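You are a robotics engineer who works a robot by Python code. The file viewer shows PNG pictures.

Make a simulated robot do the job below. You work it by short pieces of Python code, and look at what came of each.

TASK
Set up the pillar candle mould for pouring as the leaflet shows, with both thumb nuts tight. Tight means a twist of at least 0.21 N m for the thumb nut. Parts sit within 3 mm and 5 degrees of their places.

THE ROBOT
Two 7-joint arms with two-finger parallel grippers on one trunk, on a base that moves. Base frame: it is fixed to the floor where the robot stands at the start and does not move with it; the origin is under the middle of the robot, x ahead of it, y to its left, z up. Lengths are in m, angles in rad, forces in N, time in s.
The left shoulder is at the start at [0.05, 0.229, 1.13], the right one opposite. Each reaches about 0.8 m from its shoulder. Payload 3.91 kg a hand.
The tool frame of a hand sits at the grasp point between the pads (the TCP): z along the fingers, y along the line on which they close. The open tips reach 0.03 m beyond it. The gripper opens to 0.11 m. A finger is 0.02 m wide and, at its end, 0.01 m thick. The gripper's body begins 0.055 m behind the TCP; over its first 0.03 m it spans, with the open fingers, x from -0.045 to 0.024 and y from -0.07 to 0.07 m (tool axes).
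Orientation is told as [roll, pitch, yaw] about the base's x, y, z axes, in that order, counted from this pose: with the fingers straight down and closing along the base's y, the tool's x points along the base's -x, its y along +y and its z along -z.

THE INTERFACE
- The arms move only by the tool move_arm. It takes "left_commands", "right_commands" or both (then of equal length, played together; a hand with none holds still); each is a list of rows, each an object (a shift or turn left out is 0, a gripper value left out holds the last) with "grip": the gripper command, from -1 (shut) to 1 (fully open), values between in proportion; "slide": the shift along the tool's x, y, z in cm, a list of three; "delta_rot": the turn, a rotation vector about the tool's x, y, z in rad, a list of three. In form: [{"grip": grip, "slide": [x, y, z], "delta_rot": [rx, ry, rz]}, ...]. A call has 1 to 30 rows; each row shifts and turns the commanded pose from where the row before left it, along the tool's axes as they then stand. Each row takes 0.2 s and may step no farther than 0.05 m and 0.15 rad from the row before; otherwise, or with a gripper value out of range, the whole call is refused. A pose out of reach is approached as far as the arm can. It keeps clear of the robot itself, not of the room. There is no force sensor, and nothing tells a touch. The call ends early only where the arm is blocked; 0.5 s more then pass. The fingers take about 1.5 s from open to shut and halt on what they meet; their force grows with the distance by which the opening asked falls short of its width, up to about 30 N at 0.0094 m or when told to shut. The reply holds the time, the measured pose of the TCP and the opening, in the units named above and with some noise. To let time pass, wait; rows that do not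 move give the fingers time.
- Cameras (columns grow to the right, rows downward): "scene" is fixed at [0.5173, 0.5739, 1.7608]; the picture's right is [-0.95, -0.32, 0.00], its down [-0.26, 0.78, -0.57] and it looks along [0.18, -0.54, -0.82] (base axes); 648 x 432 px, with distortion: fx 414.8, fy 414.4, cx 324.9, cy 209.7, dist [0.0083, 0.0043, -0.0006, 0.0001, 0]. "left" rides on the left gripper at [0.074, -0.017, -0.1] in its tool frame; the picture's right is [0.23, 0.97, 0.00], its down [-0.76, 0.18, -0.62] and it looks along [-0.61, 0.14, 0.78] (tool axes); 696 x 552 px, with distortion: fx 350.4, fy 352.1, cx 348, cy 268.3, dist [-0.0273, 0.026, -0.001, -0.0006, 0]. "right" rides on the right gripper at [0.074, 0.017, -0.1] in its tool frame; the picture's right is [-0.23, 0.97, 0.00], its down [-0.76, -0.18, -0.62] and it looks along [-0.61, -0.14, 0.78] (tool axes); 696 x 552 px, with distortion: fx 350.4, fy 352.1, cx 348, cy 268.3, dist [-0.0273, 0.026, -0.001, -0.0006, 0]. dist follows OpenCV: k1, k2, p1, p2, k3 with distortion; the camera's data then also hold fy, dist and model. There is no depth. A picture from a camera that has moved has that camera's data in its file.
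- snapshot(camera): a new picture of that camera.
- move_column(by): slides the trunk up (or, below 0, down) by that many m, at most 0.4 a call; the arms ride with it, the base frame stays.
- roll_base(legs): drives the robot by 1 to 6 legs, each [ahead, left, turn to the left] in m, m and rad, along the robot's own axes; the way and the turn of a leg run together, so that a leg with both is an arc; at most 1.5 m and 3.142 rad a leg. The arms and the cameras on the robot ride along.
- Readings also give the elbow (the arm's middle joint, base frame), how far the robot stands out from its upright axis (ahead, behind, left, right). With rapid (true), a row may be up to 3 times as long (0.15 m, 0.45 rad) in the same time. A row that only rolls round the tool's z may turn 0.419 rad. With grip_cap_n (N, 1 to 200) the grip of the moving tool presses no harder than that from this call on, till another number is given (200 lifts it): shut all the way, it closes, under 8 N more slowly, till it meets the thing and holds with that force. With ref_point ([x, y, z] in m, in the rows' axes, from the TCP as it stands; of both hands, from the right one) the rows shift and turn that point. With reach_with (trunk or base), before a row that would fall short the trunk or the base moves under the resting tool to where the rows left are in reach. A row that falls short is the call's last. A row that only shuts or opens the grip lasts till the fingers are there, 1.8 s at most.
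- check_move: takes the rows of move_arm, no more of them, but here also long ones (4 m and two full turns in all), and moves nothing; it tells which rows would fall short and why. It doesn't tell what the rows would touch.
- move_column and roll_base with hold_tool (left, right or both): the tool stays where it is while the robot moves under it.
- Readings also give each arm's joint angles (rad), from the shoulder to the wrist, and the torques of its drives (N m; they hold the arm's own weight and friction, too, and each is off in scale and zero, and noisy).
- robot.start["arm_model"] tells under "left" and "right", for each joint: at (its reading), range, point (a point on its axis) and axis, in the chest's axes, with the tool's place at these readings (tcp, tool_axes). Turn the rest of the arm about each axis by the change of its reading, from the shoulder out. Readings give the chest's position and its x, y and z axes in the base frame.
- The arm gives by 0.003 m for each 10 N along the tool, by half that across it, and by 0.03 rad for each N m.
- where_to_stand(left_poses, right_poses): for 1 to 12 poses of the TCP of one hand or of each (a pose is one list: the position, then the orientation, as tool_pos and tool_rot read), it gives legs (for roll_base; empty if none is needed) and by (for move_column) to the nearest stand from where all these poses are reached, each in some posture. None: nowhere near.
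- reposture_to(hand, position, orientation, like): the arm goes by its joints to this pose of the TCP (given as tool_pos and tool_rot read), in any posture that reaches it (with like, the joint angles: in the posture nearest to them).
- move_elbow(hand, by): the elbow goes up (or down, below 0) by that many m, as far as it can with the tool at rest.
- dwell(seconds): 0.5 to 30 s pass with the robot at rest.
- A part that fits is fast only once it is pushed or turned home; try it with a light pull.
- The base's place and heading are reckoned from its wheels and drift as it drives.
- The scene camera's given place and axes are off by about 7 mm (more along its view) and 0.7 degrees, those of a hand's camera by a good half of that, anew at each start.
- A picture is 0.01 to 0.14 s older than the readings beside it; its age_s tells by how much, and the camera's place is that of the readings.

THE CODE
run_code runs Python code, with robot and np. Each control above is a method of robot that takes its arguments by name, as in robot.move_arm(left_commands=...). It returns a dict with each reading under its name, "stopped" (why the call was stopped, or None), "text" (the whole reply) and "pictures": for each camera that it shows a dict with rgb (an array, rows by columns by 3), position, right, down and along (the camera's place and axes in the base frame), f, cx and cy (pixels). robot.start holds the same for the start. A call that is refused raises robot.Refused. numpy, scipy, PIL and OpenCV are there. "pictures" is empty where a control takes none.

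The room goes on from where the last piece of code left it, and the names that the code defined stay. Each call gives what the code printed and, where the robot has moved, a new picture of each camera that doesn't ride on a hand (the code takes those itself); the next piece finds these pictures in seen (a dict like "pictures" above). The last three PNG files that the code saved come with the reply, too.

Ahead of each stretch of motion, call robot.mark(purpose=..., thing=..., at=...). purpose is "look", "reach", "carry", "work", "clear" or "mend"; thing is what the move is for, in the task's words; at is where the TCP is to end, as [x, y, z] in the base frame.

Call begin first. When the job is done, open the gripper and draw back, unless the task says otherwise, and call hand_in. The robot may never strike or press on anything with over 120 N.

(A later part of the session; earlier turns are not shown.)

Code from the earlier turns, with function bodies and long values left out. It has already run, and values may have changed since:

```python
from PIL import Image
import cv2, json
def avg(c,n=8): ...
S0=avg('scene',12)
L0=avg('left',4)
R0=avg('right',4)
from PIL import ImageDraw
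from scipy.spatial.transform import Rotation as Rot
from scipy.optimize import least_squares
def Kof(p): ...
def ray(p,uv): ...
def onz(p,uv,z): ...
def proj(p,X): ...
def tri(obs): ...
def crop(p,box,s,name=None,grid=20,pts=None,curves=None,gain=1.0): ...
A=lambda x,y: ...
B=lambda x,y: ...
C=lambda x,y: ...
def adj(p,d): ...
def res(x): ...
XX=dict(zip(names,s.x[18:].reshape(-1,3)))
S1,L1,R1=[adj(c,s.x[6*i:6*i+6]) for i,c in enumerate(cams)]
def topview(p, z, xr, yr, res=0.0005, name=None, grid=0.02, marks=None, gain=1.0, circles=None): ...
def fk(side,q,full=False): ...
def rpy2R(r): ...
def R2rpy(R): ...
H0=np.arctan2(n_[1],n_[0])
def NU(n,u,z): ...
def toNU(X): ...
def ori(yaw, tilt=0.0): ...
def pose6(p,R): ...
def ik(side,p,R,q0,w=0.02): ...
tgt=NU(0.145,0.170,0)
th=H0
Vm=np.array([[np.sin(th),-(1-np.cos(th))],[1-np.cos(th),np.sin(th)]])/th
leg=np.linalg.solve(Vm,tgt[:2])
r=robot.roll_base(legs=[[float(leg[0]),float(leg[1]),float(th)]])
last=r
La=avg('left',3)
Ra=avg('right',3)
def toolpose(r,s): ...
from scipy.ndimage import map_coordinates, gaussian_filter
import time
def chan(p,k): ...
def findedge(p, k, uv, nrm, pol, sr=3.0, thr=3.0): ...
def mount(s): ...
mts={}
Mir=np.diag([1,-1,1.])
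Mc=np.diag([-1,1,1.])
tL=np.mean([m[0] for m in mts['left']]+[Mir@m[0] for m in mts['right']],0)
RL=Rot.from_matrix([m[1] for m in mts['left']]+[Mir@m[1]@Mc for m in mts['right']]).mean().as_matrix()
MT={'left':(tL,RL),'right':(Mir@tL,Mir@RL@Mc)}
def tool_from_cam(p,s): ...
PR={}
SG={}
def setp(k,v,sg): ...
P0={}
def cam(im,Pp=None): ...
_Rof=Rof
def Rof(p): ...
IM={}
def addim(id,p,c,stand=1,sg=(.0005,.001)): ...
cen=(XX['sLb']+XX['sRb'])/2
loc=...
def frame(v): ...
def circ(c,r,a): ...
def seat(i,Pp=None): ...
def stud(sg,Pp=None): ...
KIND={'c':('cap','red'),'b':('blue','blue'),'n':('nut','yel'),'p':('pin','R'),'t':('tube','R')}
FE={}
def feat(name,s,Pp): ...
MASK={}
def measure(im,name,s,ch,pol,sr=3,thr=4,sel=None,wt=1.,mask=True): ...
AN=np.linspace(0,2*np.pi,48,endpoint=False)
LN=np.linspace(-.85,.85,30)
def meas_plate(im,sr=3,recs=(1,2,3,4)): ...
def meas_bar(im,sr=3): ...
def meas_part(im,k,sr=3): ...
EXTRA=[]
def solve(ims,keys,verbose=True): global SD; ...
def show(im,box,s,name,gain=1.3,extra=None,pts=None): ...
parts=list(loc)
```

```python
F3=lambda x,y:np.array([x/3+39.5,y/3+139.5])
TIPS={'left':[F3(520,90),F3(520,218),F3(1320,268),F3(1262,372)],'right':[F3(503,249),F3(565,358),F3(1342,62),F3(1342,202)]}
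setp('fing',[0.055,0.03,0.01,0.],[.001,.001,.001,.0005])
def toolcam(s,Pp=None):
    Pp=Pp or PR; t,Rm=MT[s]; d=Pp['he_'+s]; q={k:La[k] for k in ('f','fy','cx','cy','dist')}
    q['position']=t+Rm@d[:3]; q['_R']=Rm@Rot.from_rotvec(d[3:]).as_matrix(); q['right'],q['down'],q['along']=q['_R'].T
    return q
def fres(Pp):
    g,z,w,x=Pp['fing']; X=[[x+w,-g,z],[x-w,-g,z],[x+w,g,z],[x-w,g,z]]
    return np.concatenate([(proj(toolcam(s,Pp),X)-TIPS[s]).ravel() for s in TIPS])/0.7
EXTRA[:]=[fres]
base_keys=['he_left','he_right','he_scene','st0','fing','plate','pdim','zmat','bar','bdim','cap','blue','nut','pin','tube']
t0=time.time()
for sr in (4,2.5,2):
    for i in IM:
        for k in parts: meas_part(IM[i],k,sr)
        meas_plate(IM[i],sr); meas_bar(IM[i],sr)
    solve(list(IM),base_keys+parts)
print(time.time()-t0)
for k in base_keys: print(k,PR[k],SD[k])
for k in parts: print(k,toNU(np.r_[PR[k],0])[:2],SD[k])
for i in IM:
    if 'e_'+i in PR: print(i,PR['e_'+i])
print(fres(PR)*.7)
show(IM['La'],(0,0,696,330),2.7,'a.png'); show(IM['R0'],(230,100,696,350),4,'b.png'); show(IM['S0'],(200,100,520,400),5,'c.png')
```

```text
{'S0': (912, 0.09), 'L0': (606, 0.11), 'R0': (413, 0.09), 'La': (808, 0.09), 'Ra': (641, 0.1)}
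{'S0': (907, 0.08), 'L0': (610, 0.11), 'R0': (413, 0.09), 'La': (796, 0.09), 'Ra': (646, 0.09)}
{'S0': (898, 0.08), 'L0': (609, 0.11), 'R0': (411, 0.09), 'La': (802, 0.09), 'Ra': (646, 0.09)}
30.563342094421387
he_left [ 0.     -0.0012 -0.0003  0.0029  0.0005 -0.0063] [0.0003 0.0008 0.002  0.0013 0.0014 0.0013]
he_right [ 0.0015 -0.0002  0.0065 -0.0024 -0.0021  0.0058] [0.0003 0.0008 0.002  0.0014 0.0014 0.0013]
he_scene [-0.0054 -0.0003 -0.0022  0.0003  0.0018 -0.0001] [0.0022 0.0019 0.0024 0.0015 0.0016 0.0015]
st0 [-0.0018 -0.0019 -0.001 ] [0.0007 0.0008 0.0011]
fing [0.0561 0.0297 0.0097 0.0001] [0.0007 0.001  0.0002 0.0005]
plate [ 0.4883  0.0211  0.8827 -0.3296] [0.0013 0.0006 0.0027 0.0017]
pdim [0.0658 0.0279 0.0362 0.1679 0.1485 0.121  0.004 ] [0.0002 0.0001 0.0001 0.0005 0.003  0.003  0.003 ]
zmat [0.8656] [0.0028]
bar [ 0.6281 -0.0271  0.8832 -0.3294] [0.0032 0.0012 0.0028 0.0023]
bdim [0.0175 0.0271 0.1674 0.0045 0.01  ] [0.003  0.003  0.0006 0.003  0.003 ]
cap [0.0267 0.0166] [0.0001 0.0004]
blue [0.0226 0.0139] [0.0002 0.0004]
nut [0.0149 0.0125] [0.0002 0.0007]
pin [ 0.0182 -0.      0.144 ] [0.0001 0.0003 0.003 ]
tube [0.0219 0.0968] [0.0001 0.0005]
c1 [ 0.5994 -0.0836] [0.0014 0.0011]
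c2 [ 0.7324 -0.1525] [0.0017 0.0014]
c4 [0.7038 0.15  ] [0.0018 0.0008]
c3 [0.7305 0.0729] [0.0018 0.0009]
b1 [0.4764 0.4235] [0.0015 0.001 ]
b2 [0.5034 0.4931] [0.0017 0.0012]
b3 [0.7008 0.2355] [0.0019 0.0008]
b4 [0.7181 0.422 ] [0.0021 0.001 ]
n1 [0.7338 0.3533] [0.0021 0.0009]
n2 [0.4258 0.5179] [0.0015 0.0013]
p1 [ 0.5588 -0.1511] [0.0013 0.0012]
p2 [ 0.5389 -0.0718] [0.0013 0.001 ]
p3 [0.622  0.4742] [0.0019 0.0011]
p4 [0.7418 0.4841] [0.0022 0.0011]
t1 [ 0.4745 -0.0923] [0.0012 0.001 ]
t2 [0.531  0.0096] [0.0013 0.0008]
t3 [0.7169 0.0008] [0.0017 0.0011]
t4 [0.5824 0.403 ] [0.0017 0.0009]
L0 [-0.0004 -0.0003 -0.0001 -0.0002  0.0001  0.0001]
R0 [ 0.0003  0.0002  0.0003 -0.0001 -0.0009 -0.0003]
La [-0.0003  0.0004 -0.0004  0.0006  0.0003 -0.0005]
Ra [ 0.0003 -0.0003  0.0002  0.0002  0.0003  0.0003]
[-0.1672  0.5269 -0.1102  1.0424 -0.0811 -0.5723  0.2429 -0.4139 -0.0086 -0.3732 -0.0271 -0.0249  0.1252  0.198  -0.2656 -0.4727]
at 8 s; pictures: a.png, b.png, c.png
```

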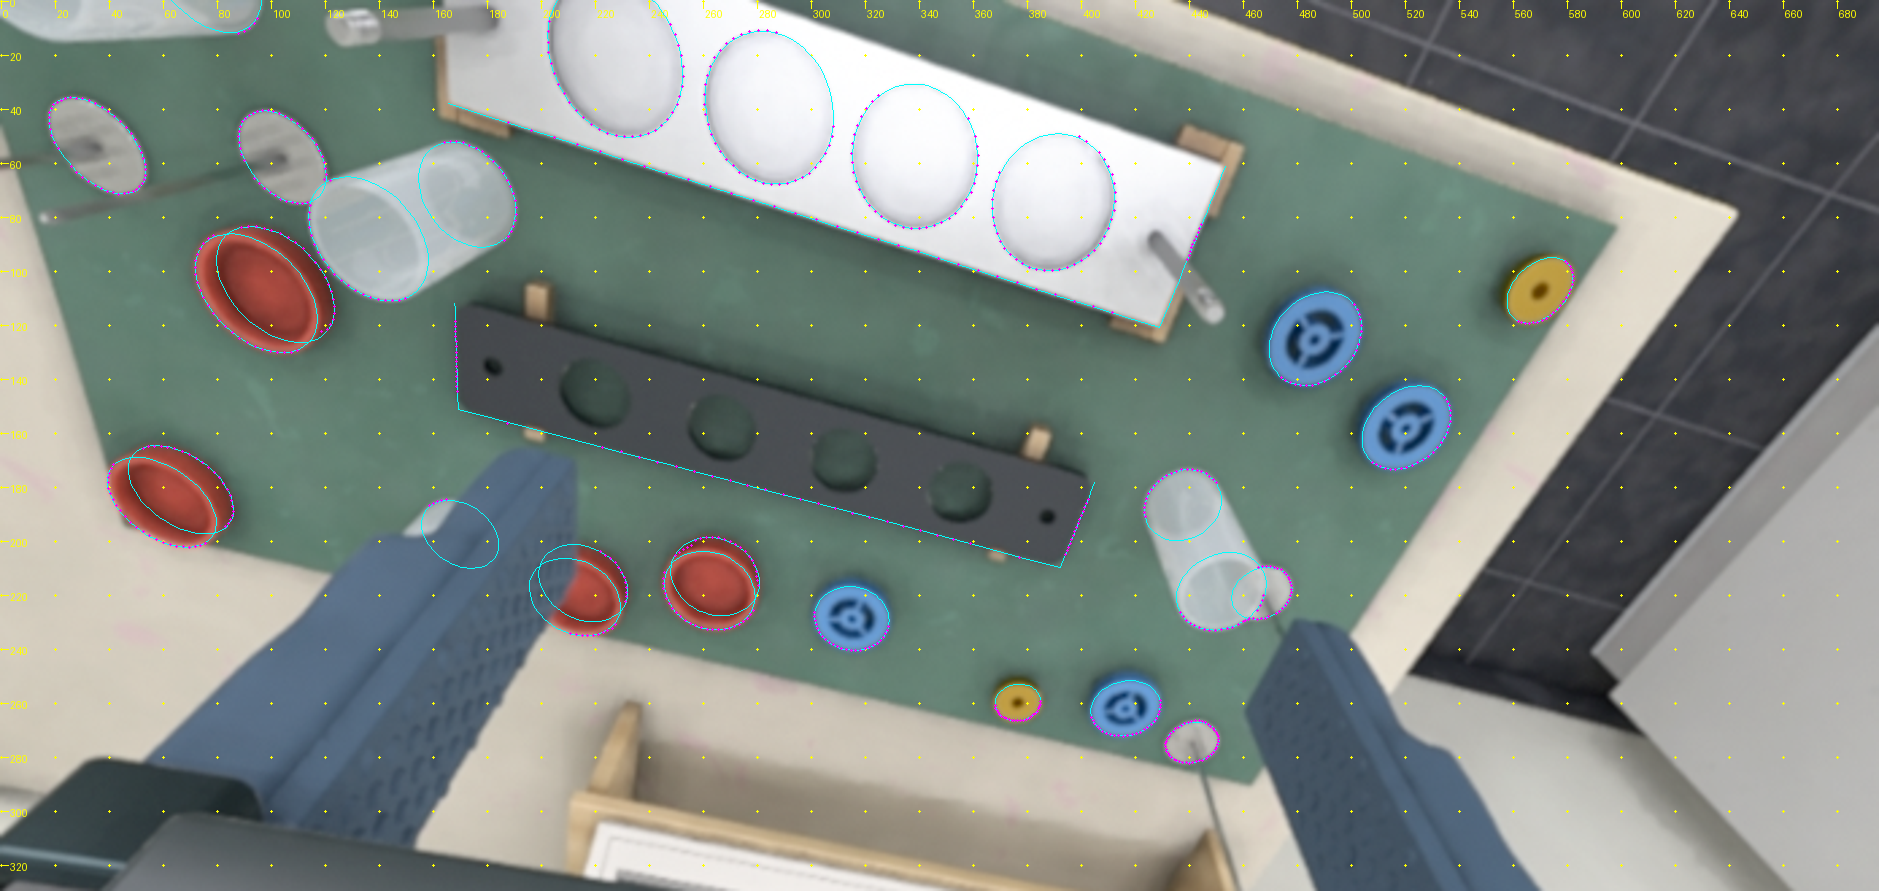

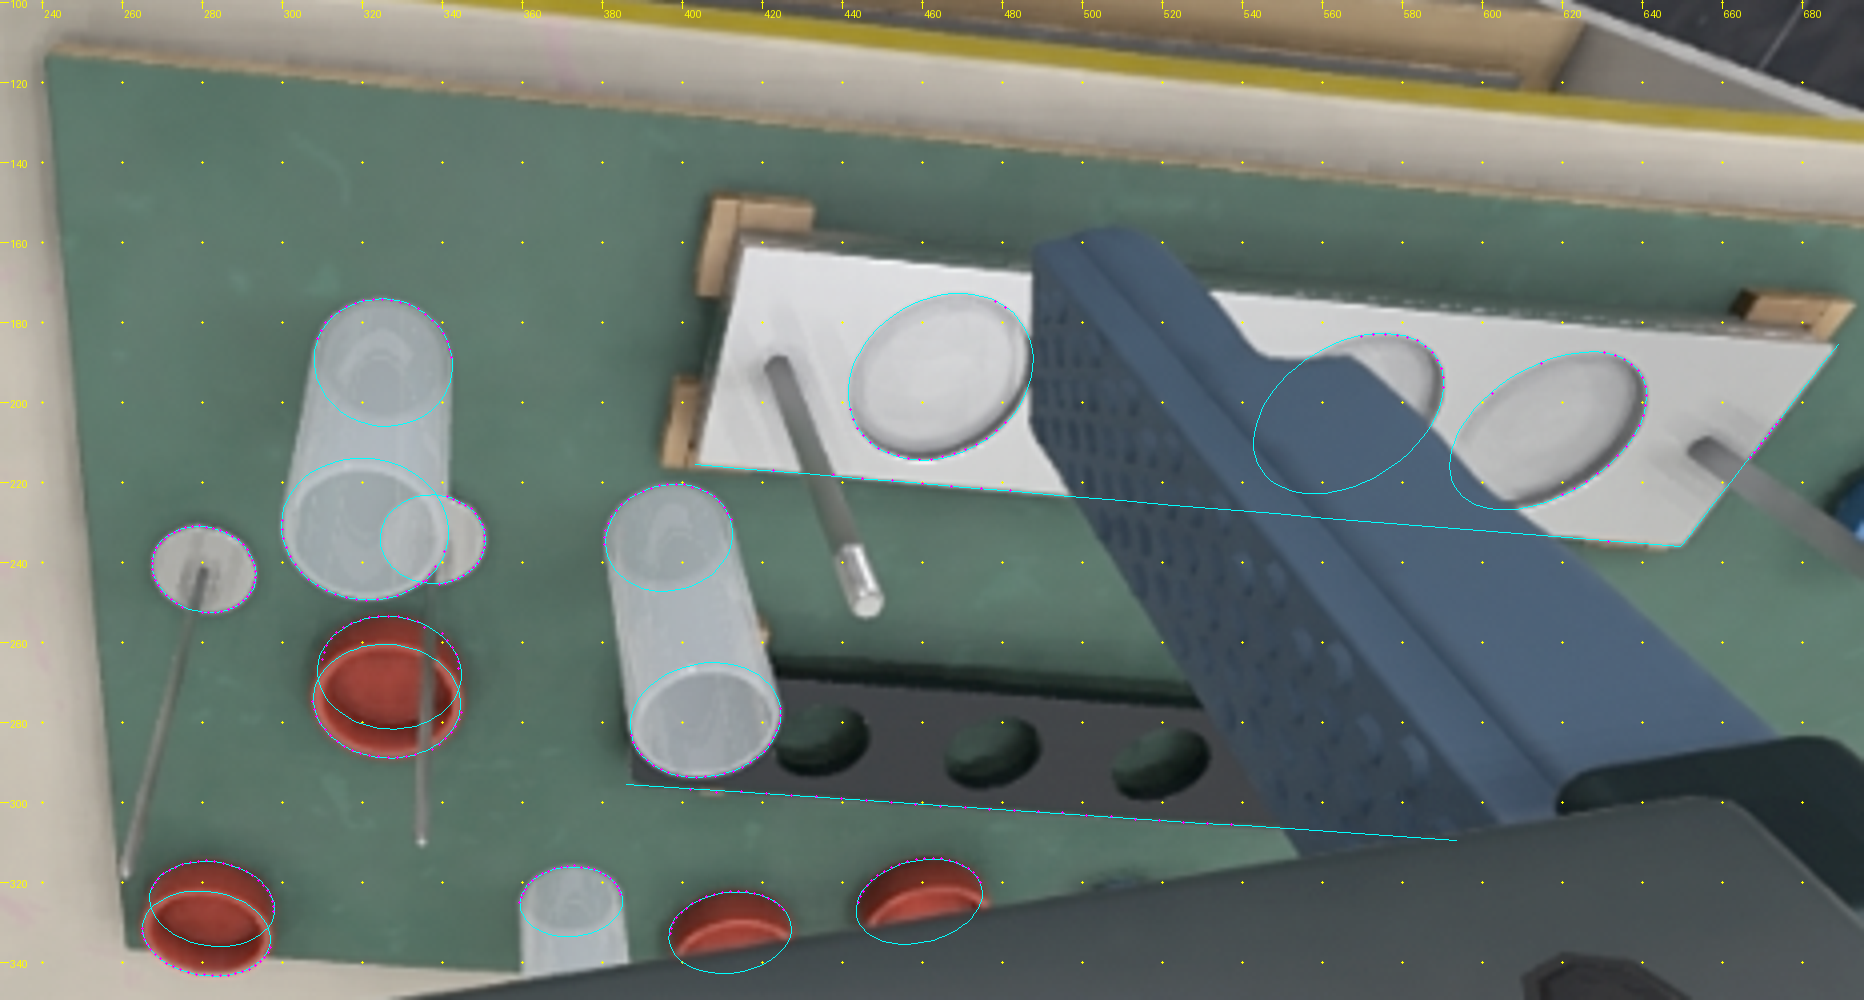

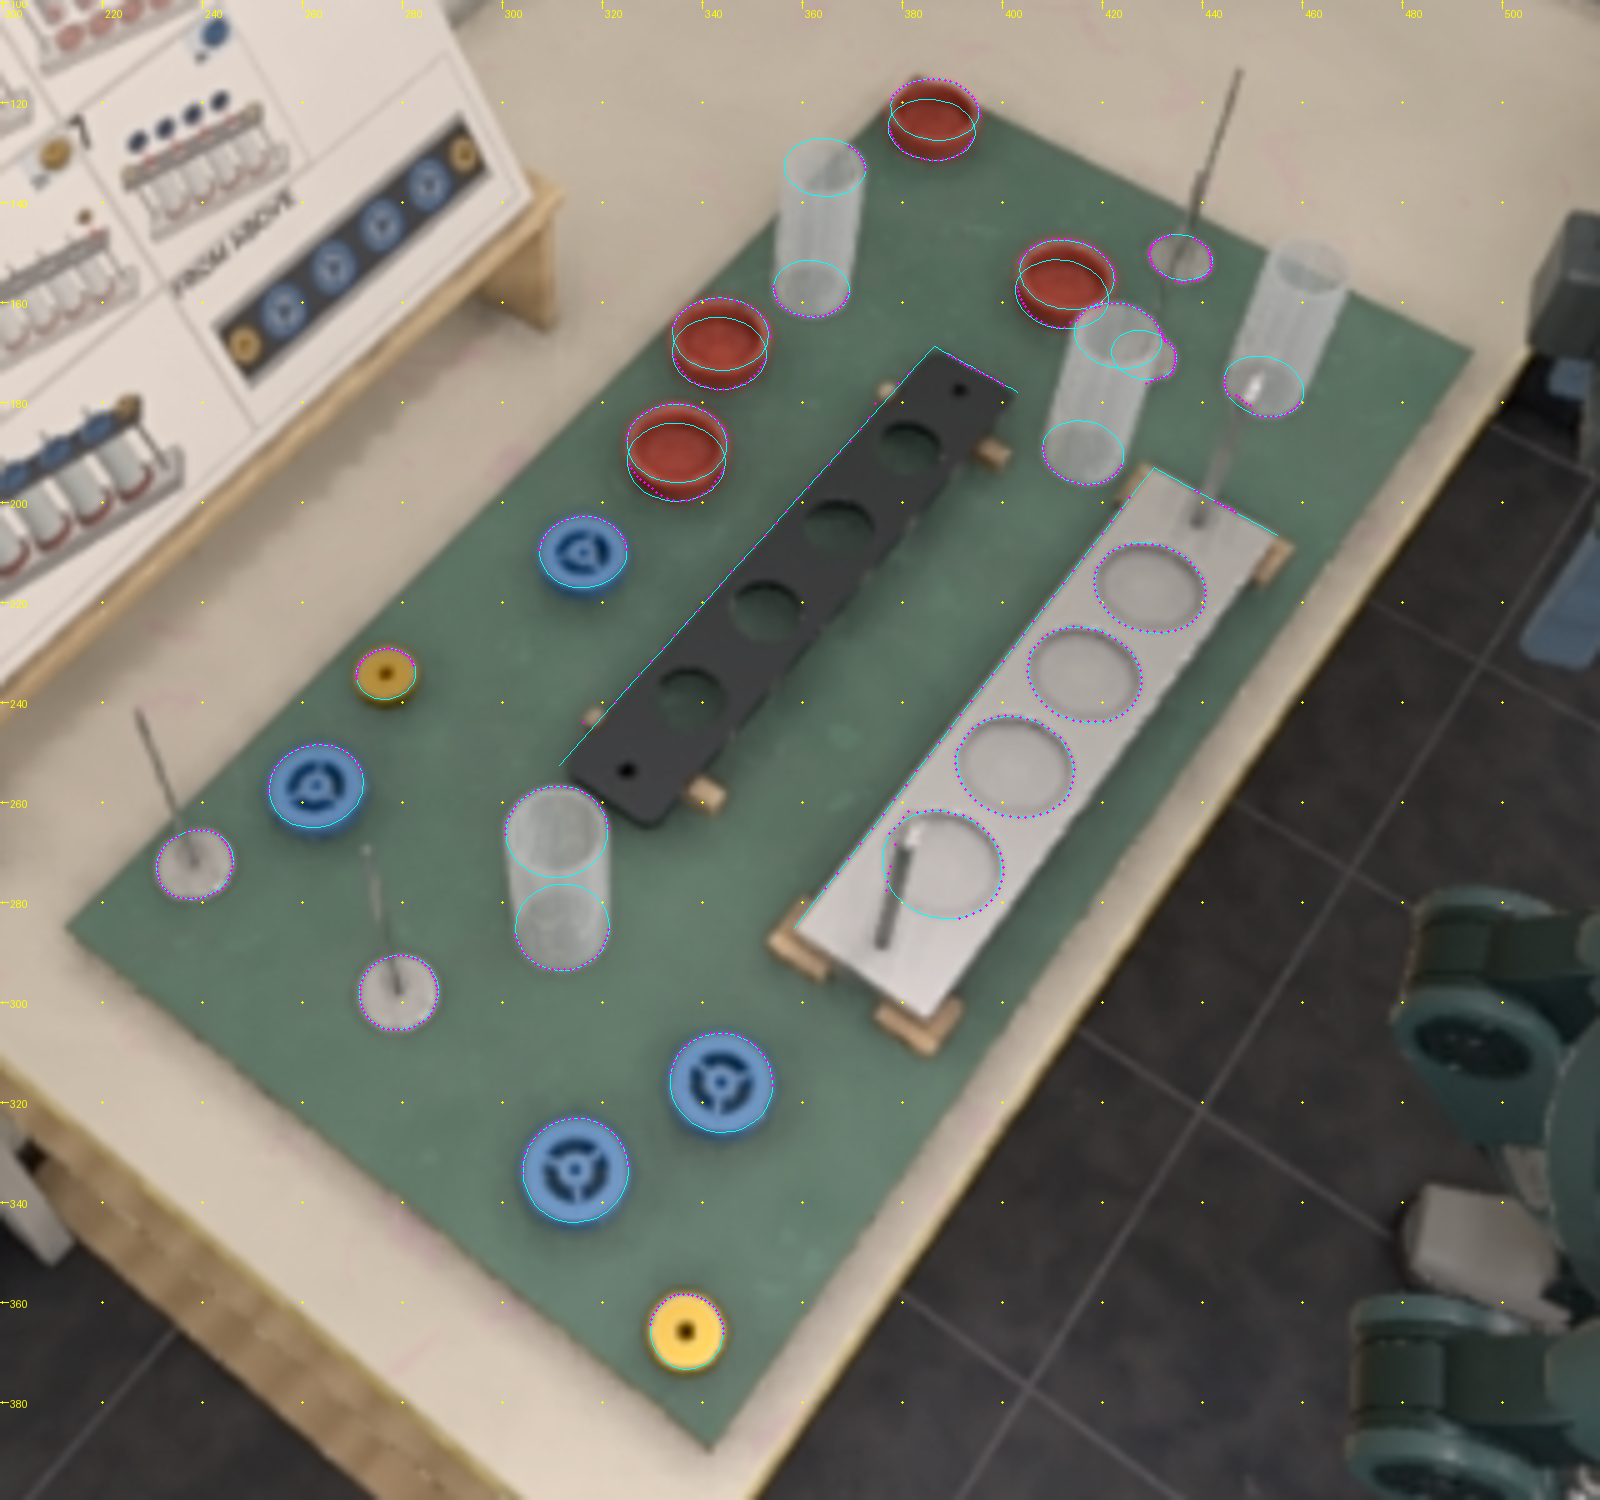

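```python
from scipy.spatial.transform import Slerp
CMD={}; GR={'left':1.,'right':1.}
for s,p in [('left',La),('right',Ra)]:
    P1,Rc=tool_from_cam(p,s); P2,Rr=toolpose(last,s)
    CMD[s]=((P1+P2)/2,Rot.from_matrix([Rc,Rr]).mean().as_matrix())
def G(w): return float(np.clip(w/0.055-1,-1,1))
def dense(start,g0,wps,v=0.04,w=0.13):
    # wps: dict(p,R,g,b(blend m),v)
    K=[dict(p=start[0],R=start[1],g=g0,b=0,v=v)]
    for a in wps:
        K.append(dict(p=np.array(a.get('p',K[-1]['p']),float),R=a.get('R',K[-1]['R']),g=a.get('g',K[-1]['g']),b=a.get('b',0.03),v=a.get('v',v)))
    def seg(i,t):
        a,b=K[i],K[i+1]; rv=Rot.from_matrix(a['R'].T@b['R']).as_rotvec()
        return a['p']+(b['p']-a['p'])*t,a['R']@Rot.from_rotvec(rv*t).as_matrix(),a['g']+(b['g']-a['g'])*t,b['v']
    def mix(x,y,t):
        return x[0]+(y[0]-x[0])*t,x[1]@Rot.from_rotvec(Rot.from_matrix(x[1].T@y[1]).as_rotvec()*t).as_matrix(),x[2]+(y[2]-x[2])*t,x[3]+(y[3]-x[3])*t
    Ls=[max(np.linalg.norm(K[i+1]['p']-K[i]['p']),1e-6) for i in range(len(K)-1)]
    out=[]
    for i in range(len(K)-1):
        t0=0 if i==0 else min(.5,K[i]['b']/Ls[i]); t1=1 if i==len(K)-2 else 1-min(.5,K[i+1]['b']/Ls[i])
        out+=[seg(i,t) for t in np.linspace(t0,t1,30)]
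        if i<len(K)-2:
            a=seg(i,t1); c=seg(i+1,min(.5,K[i+1]['b']/Ls[i+1])); m=seg(i,1)
            out+=[mix(mix(a,m,t),mix(m,c,t),t) for t in np.linspace(0,1,20)[1:-1]]
    T=[0]
    for a,b in zip(out,out[1:]):
        T.append(T[-1]+max(np.linalg.norm(b[0]-a[0])/b[3],Rot.from_matrix(a[1].T@b[1]).magnitude()/w,abs(b[2]-a[2])/0.27,1e-7))
    return out,np.array(T),mix
def sample(D,N):
    out,T,mix=D; ra=min(2.,N/2.)
    tt=np.arange(1,N+1.); vv=lambda t:np.minimum(1,np.minimum(t,N-t)/ra)
    fine=np.linspace(0,N,N*50+1); S=np.r_[0,np.cumsum(vv((fine[1:]+fine[:-1])/2))]; S=S/S[-1]*T[-1]
    res=[]
    for s_ in np.interp(tt,fine,S):
        j=min(np.searchsorted(T,s_,'right')-1,len(T)-2); res.append(mix(out[j],out[j+1],min(1,(s_-T[j])/(T[j+1]-T[j]))))
    return res
def torows(start,poses):
    rows=[]; p,R=start
    for q,M,g,*_ in poses:
        rows.append(dict(grip=float(np.clip(g,-1,1)),slide=[float(x) for x in R.T@(q-p)*100],delta_rot=[float(x) for x in Rot.from_matrix(R.T@M).as_rotvec()])); p,R=q,M
    return rows
def plan(**wp):
    D={s:dense(CMD[s],GR[s],w) for s,w in wp.items()}
    Tm=max(d[1][-1] for d in D.values()); N=int(np.ceil(Tm+min(2,Tm))); N=max(N,1)
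    PS={s:sample(d,N) for s,d in D.items()}
    return PS
LOG=[]
def state(r,s):
    P_,R_=toolpose(r,s); e=P_-CMD[s][0]; er=Rot.from_matrix(R_@CMD[s][1].T).as_rotvec()
    print(s,'NUz',toNU(P_),'err mm',(toNU(e)*1e3).round(1),'rot mrad',(toNU(er)*1e3).round(0),'gap',r[s+'_finger_gap'],'q',np.round(r[s+'_joint angles'],2),'tq',np.round(r[s+'_joint torques'],2),'elb',toNU(np.array(r[s+'_elbow'])).round(2))
def run(PS,quiet=False,**kw):
    global last
    N=len(next(iter(PS.values()))); rows={s:torows(CMD[s],p) for s,p in PS.items()}
    k=0
    while k<N:
        m=min(30,N-k)
        r=robot.move_arm(**{s+'_commands':v[k:k+m] for s,v in rows.items()},**kw); last=r; k+=m
        for s in PS: CMD[s]=(PS[s][k-1][0],PS[s][k-1][1]); GR[s]=PS[s][k-1][2]
        if r['stopped']:
            print('STOPPED',r['text'])
            for s in PS: state(r,s); CMD[s]=toolpose(r,s)
            raise RuntimeError('stopped')
    LOG.append({k:v for k,v in r.items() if k!='pictures'})
    if not quiet:
        print('t',r['t'],'rows',N,'chest',r['chest position'])
        for s in PS: state(r,s)
    return r
def check(PS):
    rows={s:torows(CMD[s],p) for s,p in PS.items()}
    N=len(next(iter(rows.values())))
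    if N>30:
        idx=np.unique(np.linspace(0,N-1,30).astype(int)); rows={s:torows(CMD[s],[p[i] for i in idx]) for s,p in PS.items()}
    t=robot.check_move(**{s+'_commands':v for s,v in rows.items()})['text']; print(N,'rows:',t); return t
def go(quiet=False,kw={},**wp): return run(plan(**wp),quiet,**kw)
def tip2tcp(X,R): return np.array(X)-0.03*R[:,2]
Z=np.array([0,0,1.])
def at(k,z): return np.r_[PR[k],z]
RL_=ori(-0.2,.15); RR_=ori(-0.6,.15)
pl=tip2tcp(at('c4',0.868+.06),RL_); pr=tip2tcp(at('c2',0.868+.06),RR_)
PS=plan(left=[dict(p=pl+0.08*Z,R=RL_,g=G(.072),b=.06),dict(p=pl)],right=[dict(p=pr+0.12*Z,R=RR_,g=G(.072),b=.06),dict(p=pr)])
check(PS)
print([toNU(x[0]).round(3) for x in PS['right']])
```

```text
14 rows: every row is in reach
[array([ 0.438, -0.026,  1.245]), array([ 0.462, -0.036,  1.231]), array([ 0.495, -0.05 ,  1.212]), array([ 0.527, -0.064,  1.194]), array([ 0.559, -0.077,  1.175]), array([ 0.591, -0.091,  1.157]), array([ 0.624, -0.105,  1.138]), array([ 0.656, -0.119,  1.12 ]), array([ 0.688, -0.132,  1.101]), array([ 0.714, -0.144,  1.074]), array([ 0.727, -0.149,  1.037]), array([ 0.729, -0.15 ,  0.997]), array([ 0.729, -0.15 ,  0.968]), array([ 0.729, -0.15 ,  0.958])]
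at 8 s; pictures: scene
```

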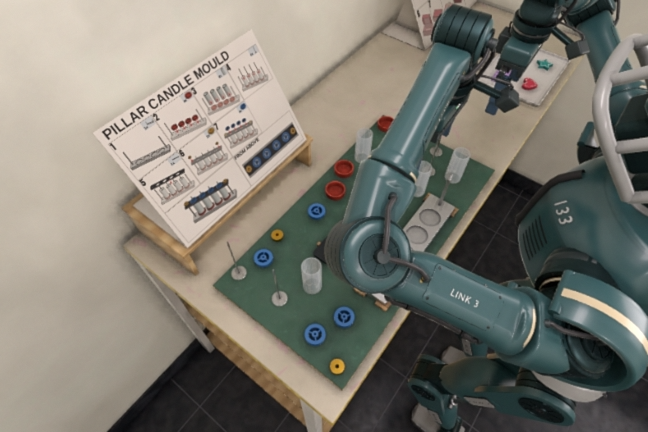

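```python
qs,ql,qr=cam(IM['S0']),cam(IM['La']),cam(IM['Ra'])
for nm,o in [('foot',[(qs,A(610,362)),(ql,F3(575,358)),(qr,F3(1238,438))]),('shelfR',[(qs,A(622,213)),(ql,F3(515,478))]),('shelfL',[(qs,np.array([555,768])/3-.33),(ql,F3(1283,628))]),
   ('leafBL',[(qs,np.array([563,742])/3-.33),(ql,F3(1255,635))]),('leafBR',[(qs,np.array([920,420])/3-.33),(ql,F3(545,493))])]:
    X,r=tri(o); print(nm,toNU(X),r)
```

```text
foot [0.827  0.1022 0.8479] [array([ 0. , -0.5]), array([ 0.9, -0.3]), array([-0.3, -0.1])]
shelfR [0.8173 0.1007 0.9644] [array([-0.1, -0.9]), array([ 1.1, -1.2])]
shelfL [0.8175 0.5507 0.9635] [array([-0.3, -0.6]), array([ 0.4, -0.7])]
leafBL [0.825 0.534 0.968] [array([-0. , -0.1]), array([ 0. , -0.1])]
leafBR [0.8264 0.1157 0.9636] [array([-0.1, -0.5]), array([ 0.5, -0.6])]
at 8 s; pictures: none, as the robot has not moved
```

```python
robot.mark(purpose='reach',thing='red caps',at=[float(x) for x in pl])
run(PS)
cnt=[0]
def look(s,n=3,sg=(.0005,.001)):
    p=avg(s,n); cnt[0]+=1; id=f'{s[0]}{cnt[0]}'; im=addim(id,p,s,sg=sg); im['gap']=last[s+'_finger_gap']
    if True:
        P_,R_=tool_from_cam(p,s); im['tool']=(P_,R_); im['cmd']=CMD[s]
        print(id,'cam-tool err mm',(toNU(P_-CMD[s][0])*1e3).round(1),'mrad',(toNU(Rot.from_matrix(R_@CMD[s][1].T).as_rotvec())*1e3).round(1))
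    return im
il=look('left'); ir=look('right')
crop(il['p'],(0,0,696,400),2.5,'a.png',gain=1.3); crop(ir['p'],(0,0,696,400),2.5,'b.png',gain=1.3)
Sx=avg('scene',6); crop(Sx,(280,0,520,220),7,'c.png',gain=1.5)
```

```text
t 11.2 rows 14 chest [0.1619, 0.1, 1.2015]
left NUz [0.6986 0.1511 0.9572] err mm [-0.8  0.2 -0.5] rot mrad [ 0.  0. -0.] gap 0.0727 q [ 1.55  0.02 -1.75  0.96 -1.58  1.3  -2.42] tq [17.23  0.63  5.26  0.22  0.03 -0.2   0.01] elb [0.47 0.38 1.19]
right NUz [ 0.7287 -0.15    0.9583] err mm [-0.1 -0.1  0.6] rot mrad [-4.  1.  0.] gap 0.0727 q [ 1.59  0.71 -1.8   1.17 -1.61  1.31 -2.01] tq [13.04  0.15  6.74 -1.21 -0.18 -0.19  0.01] elb [ 0.44 -0.26  1.2 ]
l1 cam-tool err mm [-0.7  0.1 -0.1] mrad [-0.6  0.   0.6]
r2 cam-tool err mm [ 0.9  0.9 -1.1] mrad [-2.5 -1.7  0.5]
at 11 s; pictures: scene, a.png, b.png, c.png
```

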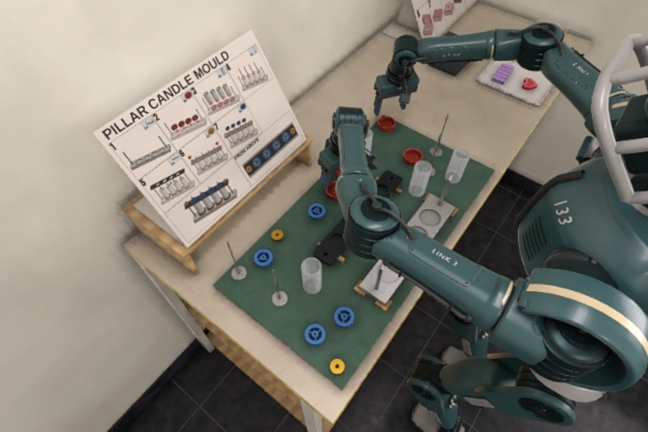

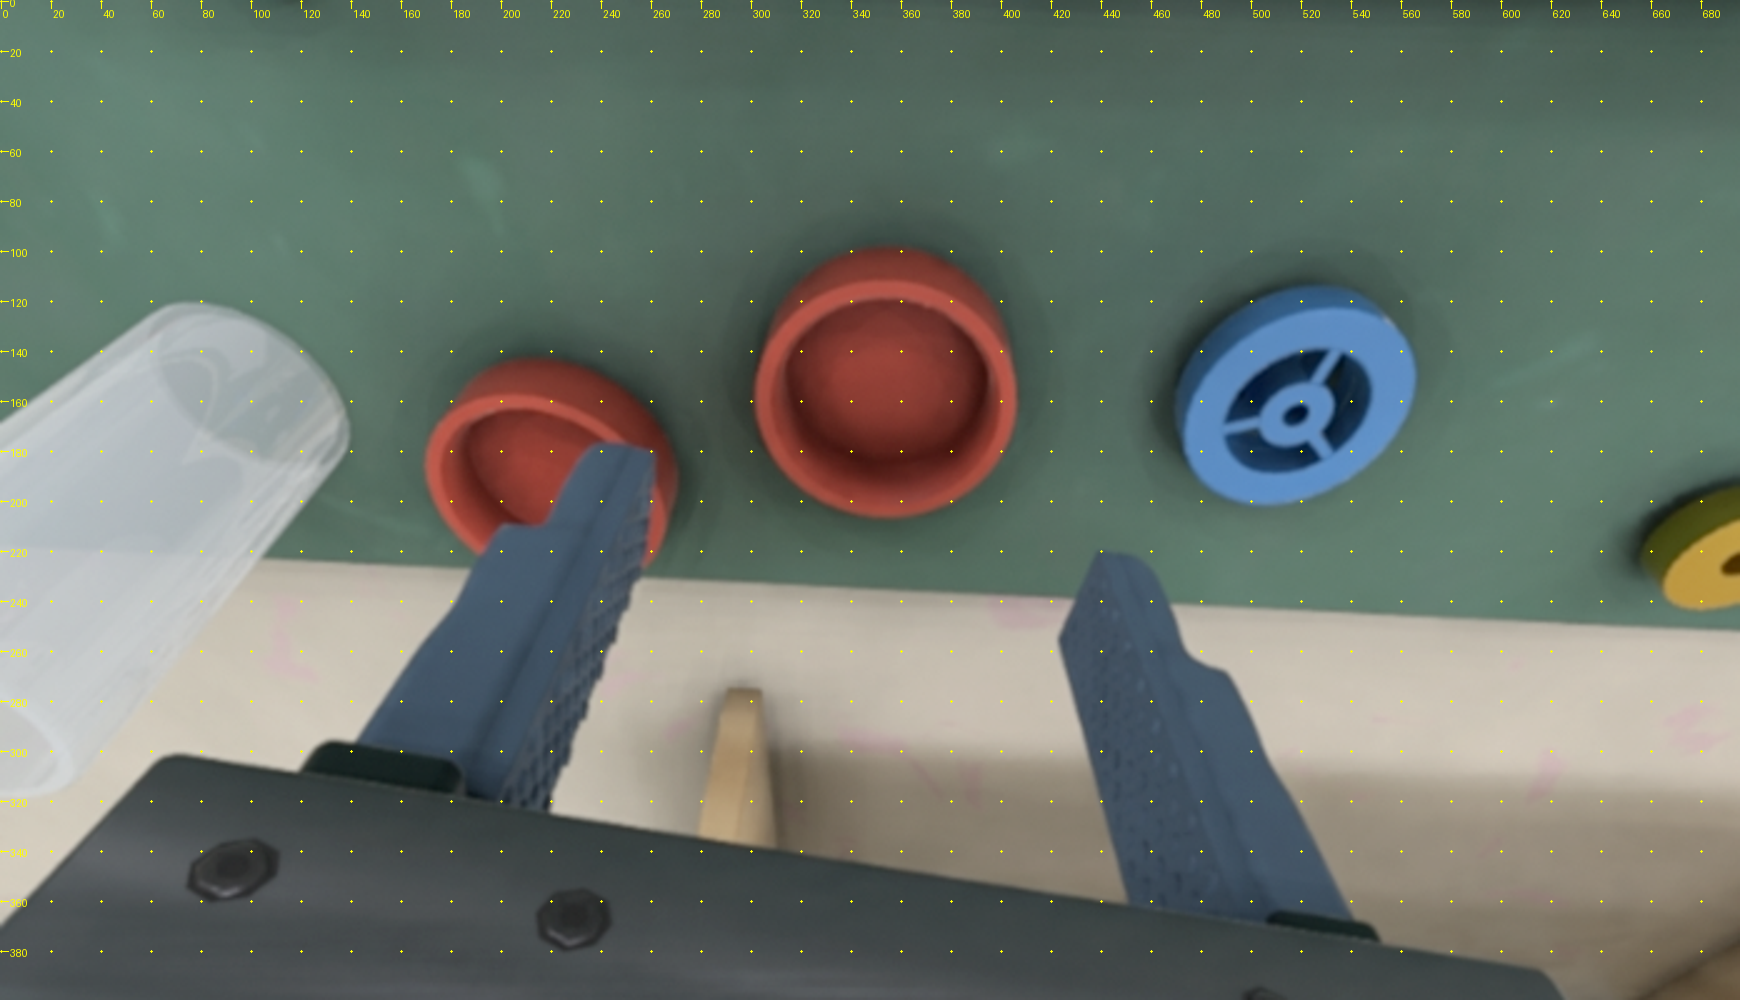

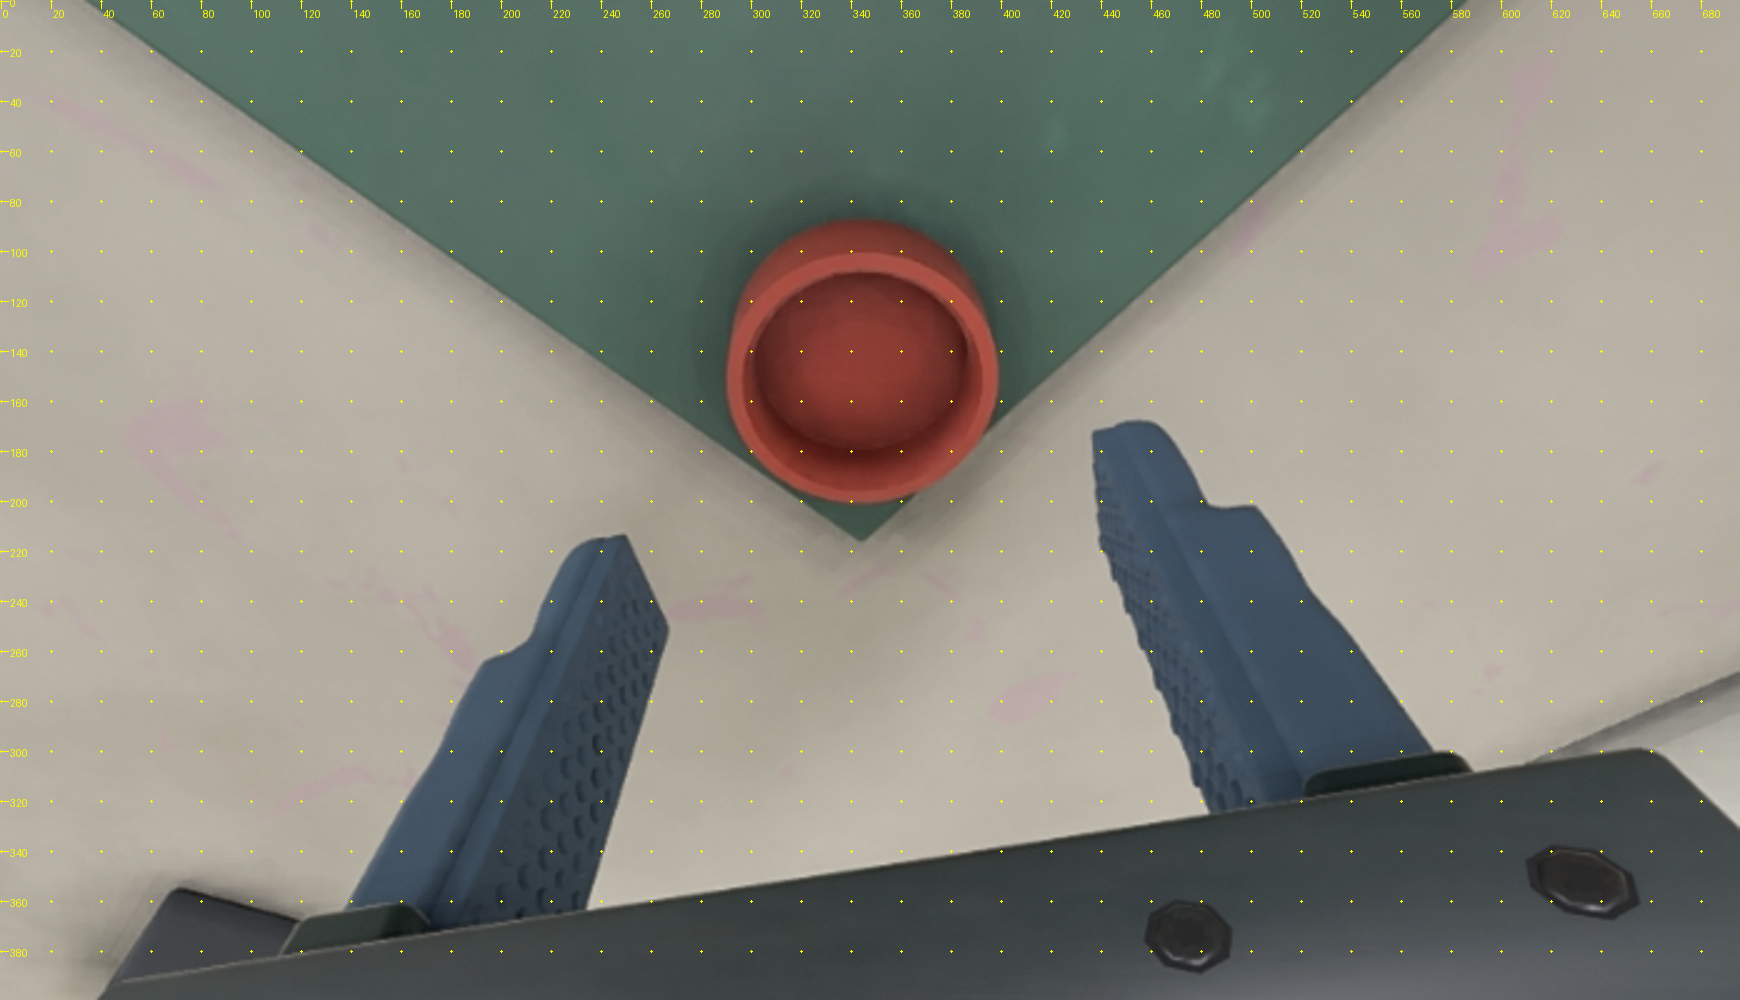

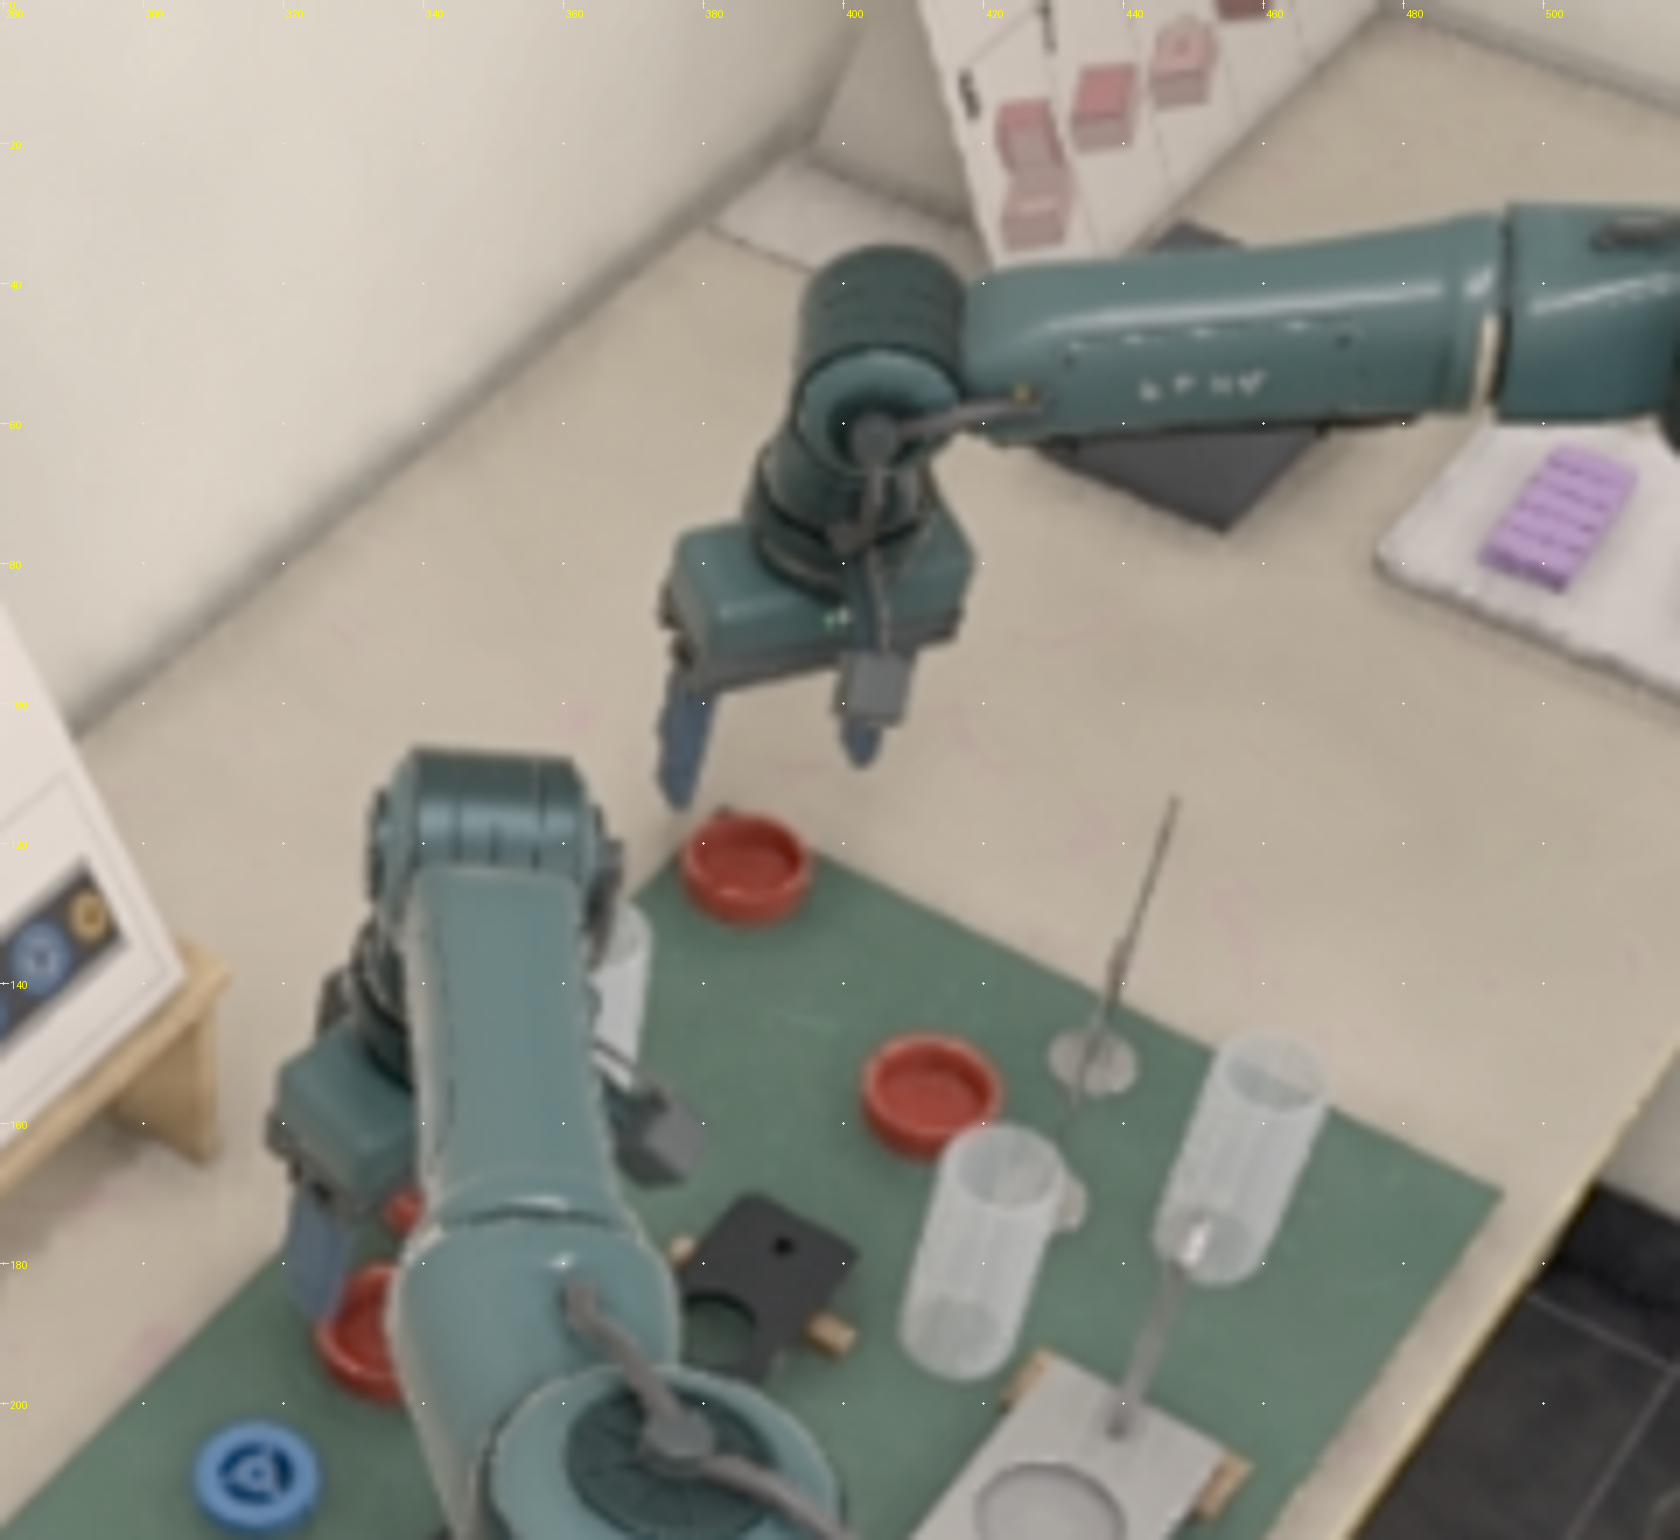

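```python
BODY={'left':[(0,365),(60,296),(200,305),(620,380),(696,470),(696,552),(0,552)],'right':[(0,450),(45,380),(660,293),(696,320),(696,552),(0,552)]}
def fmask(s,gap,pad=3):
    q=toolcam(s); m=np.zeros((552,696),np.uint8); cv2.fillPoly(m,[np.array(BODY[s],np.int32)],1)
    for sg in(-1,1):
        g=gap/2+0.0005
        for prof in ([(0.03,0.011),(0.008,0.0125)],[(0.012,0.018),(-0.05,0.026)]):
            X=[[x,sg*y,z] for z,t in prof for x in(-.0105,.0105) for y in(g,g+t)]
            cv2.fillConvexPoly(m,cv2.convexHull(proj(q,X).astype(np.int32)),1)
    return cv2.dilate(m,np.ones((2*pad+1,2*pad+1),np.uint8))
for im in(il,ir): im['mask']=fmask(im['cam'],im['gap'])
F25=lambda x,y:np.array([x/2.5-.5,y/2.5-.5])
TIPS2={'left':[F25(655,451),None,F25(1098,551),F25(1059,638)],'right':[F25(626,534),F25(669,630),F25(1092,431),None]}
def fres(Pp):
    g,z,w,x=Pp['fing']; r=[]
    for T_,gg in((TIPS,g),(TIPS2,g-(0.11-0.0727)/2)):
        X=[[x+w,-gg,z],[x-w,-gg,z],[x+w,gg,z],[x-w,gg,z]]
        for s in T_:
            uv=proj(toolcam(s,Pp),X); r+=[uv[j]-T_[s][j] for j in range(4) if T_[s][j] is not None]
    return np.concatenate(r)/0.7
EXTRA[:]=[fres]
for i in ['L0','R0','La','Ra',il['id'],ir['id']]: SG['e_'+i]=np.r_[[.0006]*3,[.0012]*3]
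for sr in(8,3,2):
    for k in['c3','c4','b3','t3']: meas_part(il,k,sr)
    meas_part(ir,'c2',sr)
    solve(list(IM) if sr<8 else [il['id'],ir['id']],base_keys+parts if sr<8 else [])
def report(keys=base_keys):
    for k in keys: print(k,PR[k],SD.get(k))
report()
for k in ['c2','c4']: print(k,toNU(at(k,0)),SD[k])
print(PR['e_'+il['id']],PR['e_'+ir['id']],fres(PR)*.7)
show(il,(0,60,696,330),2.7,'a.png'); show(ir,(200,60,500,260),5,'b.png')
for j in range(3):
    print(robot.snapshot(camera='left')['pictures']['left']['position']); 
    x=robot.check_move(left_commands=[{'slide':[0,0,1]}]); print(x.keys())
```

```text
{'l1': (124, 0.23), 'r2': (47, 0.2)}
{'S0': (898, 0.08), 'L0': (609, 0.12), 'R0': (411, 0.09), 'La': (802, 0.09), 'Ra': (646, 0.09), 'l1': (123, 0.07), 'r2': (46, 0.08)}
{'S0': (898, 0.08), 'L0': (609, 0.11), 'R0': (411, 0.09), 'La': (802, 0.09), 'Ra': (646, 0.09), 'l1': (122, 0.07), 'r2': (46, 0.08)}
he_left [-0.0002 -0.0011  0.0009  0.0029  0.0015 -0.0074] [0.0002 0.0007 0.0012 0.0012 0.0013 0.0011]
he_right [ 0.0014 -0.0002  0.0077 -0.0021 -0.0013  0.0047] [0.0003 0.0007 0.0011 0.0013 0.0013 0.0011]
he_scene [-0.0062  0.0008 -0.004  -0.      0.0005 -0.0019] [0.0018 0.0017 0.0017 0.0015 0.0014 0.0012]
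st0 [-0.0021 -0.0024 -0.0004] [0.0007 0.0008 0.0012]
fing [ 0.0557  0.0297  0.0096 -0.0001] [0.0003 0.0009 0.0001 0.0005]
plate [ 0.4894  0.0214  0.8801 -0.3276] [0.0007 0.0005 0.0014 0.0013]
pdim [0.066  0.028  0.0364 0.1685 0.1485 0.121  0.004 ] [0.0001 0.0001 0.0001 0.0003 0.003  0.003  0.003 ]
zmat [0.863] [0.0014]
bar [ 0.6298 -0.0268  0.8806 -0.3274] [0.0029 0.0011 0.0015 0.002 ]
bdim [0.0175 0.0272 0.168  0.0045 0.01  ] [0.003  0.003  0.0004 0.003  0.003 ]
cap [0.027  0.0162] [0.0001 0.0003]
blue [0.0226 0.0139] [0.0001 0.0004]
nut [0.0149 0.0124] [0.0002 0.0007]
pin [ 0.0182 -0.0002  0.144 ] [0.0001 0.0003 0.003 ]
tube [0.022  0.0971] [0.0001 0.0004]
c2 [ 0.7352 -0.1525  0.    ] [0.0007 0.0007]
c4 [0.7056 0.151  0.    ] [0.0008 0.0005]
[ 0.0002 -0.0001 -0.     -0.0001 -0.0001 -0.0005] [-0.0005 -0.0001  0.0003 -0.0002  0.0002 -0.0002] [-0.1632  0.2221 -0.1787  0.6153 -0.026  -0.4711  0.3092 -0.4647  0.0775 -0.2939 -0.0721 -0.0464  0.5106  0.6322  0.0228 -0.2235 -0.0196  0.4625  0.2701
 -0.5276 -0.5468  0.6227 -0.2697 -0.282   0.2061 -0.7032 -0.3416  0.0696]
[ 0.6258 -0.0524  1.0454]
dict_keys(['stopped', 'text', 'every row is in reach', 'pictures'])
[ 0.6258 -0.0524  1.0454]
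dict_keys(['stopped', 'text', 'every row is in reach', 'pictures'])
[ 0.6258 -0.0524  1.0454]
dict_keys(['stopped', 'text', 'every row is in reach', 'pictures'])
at 11 s; pictures: scene, a.png, b.png
```

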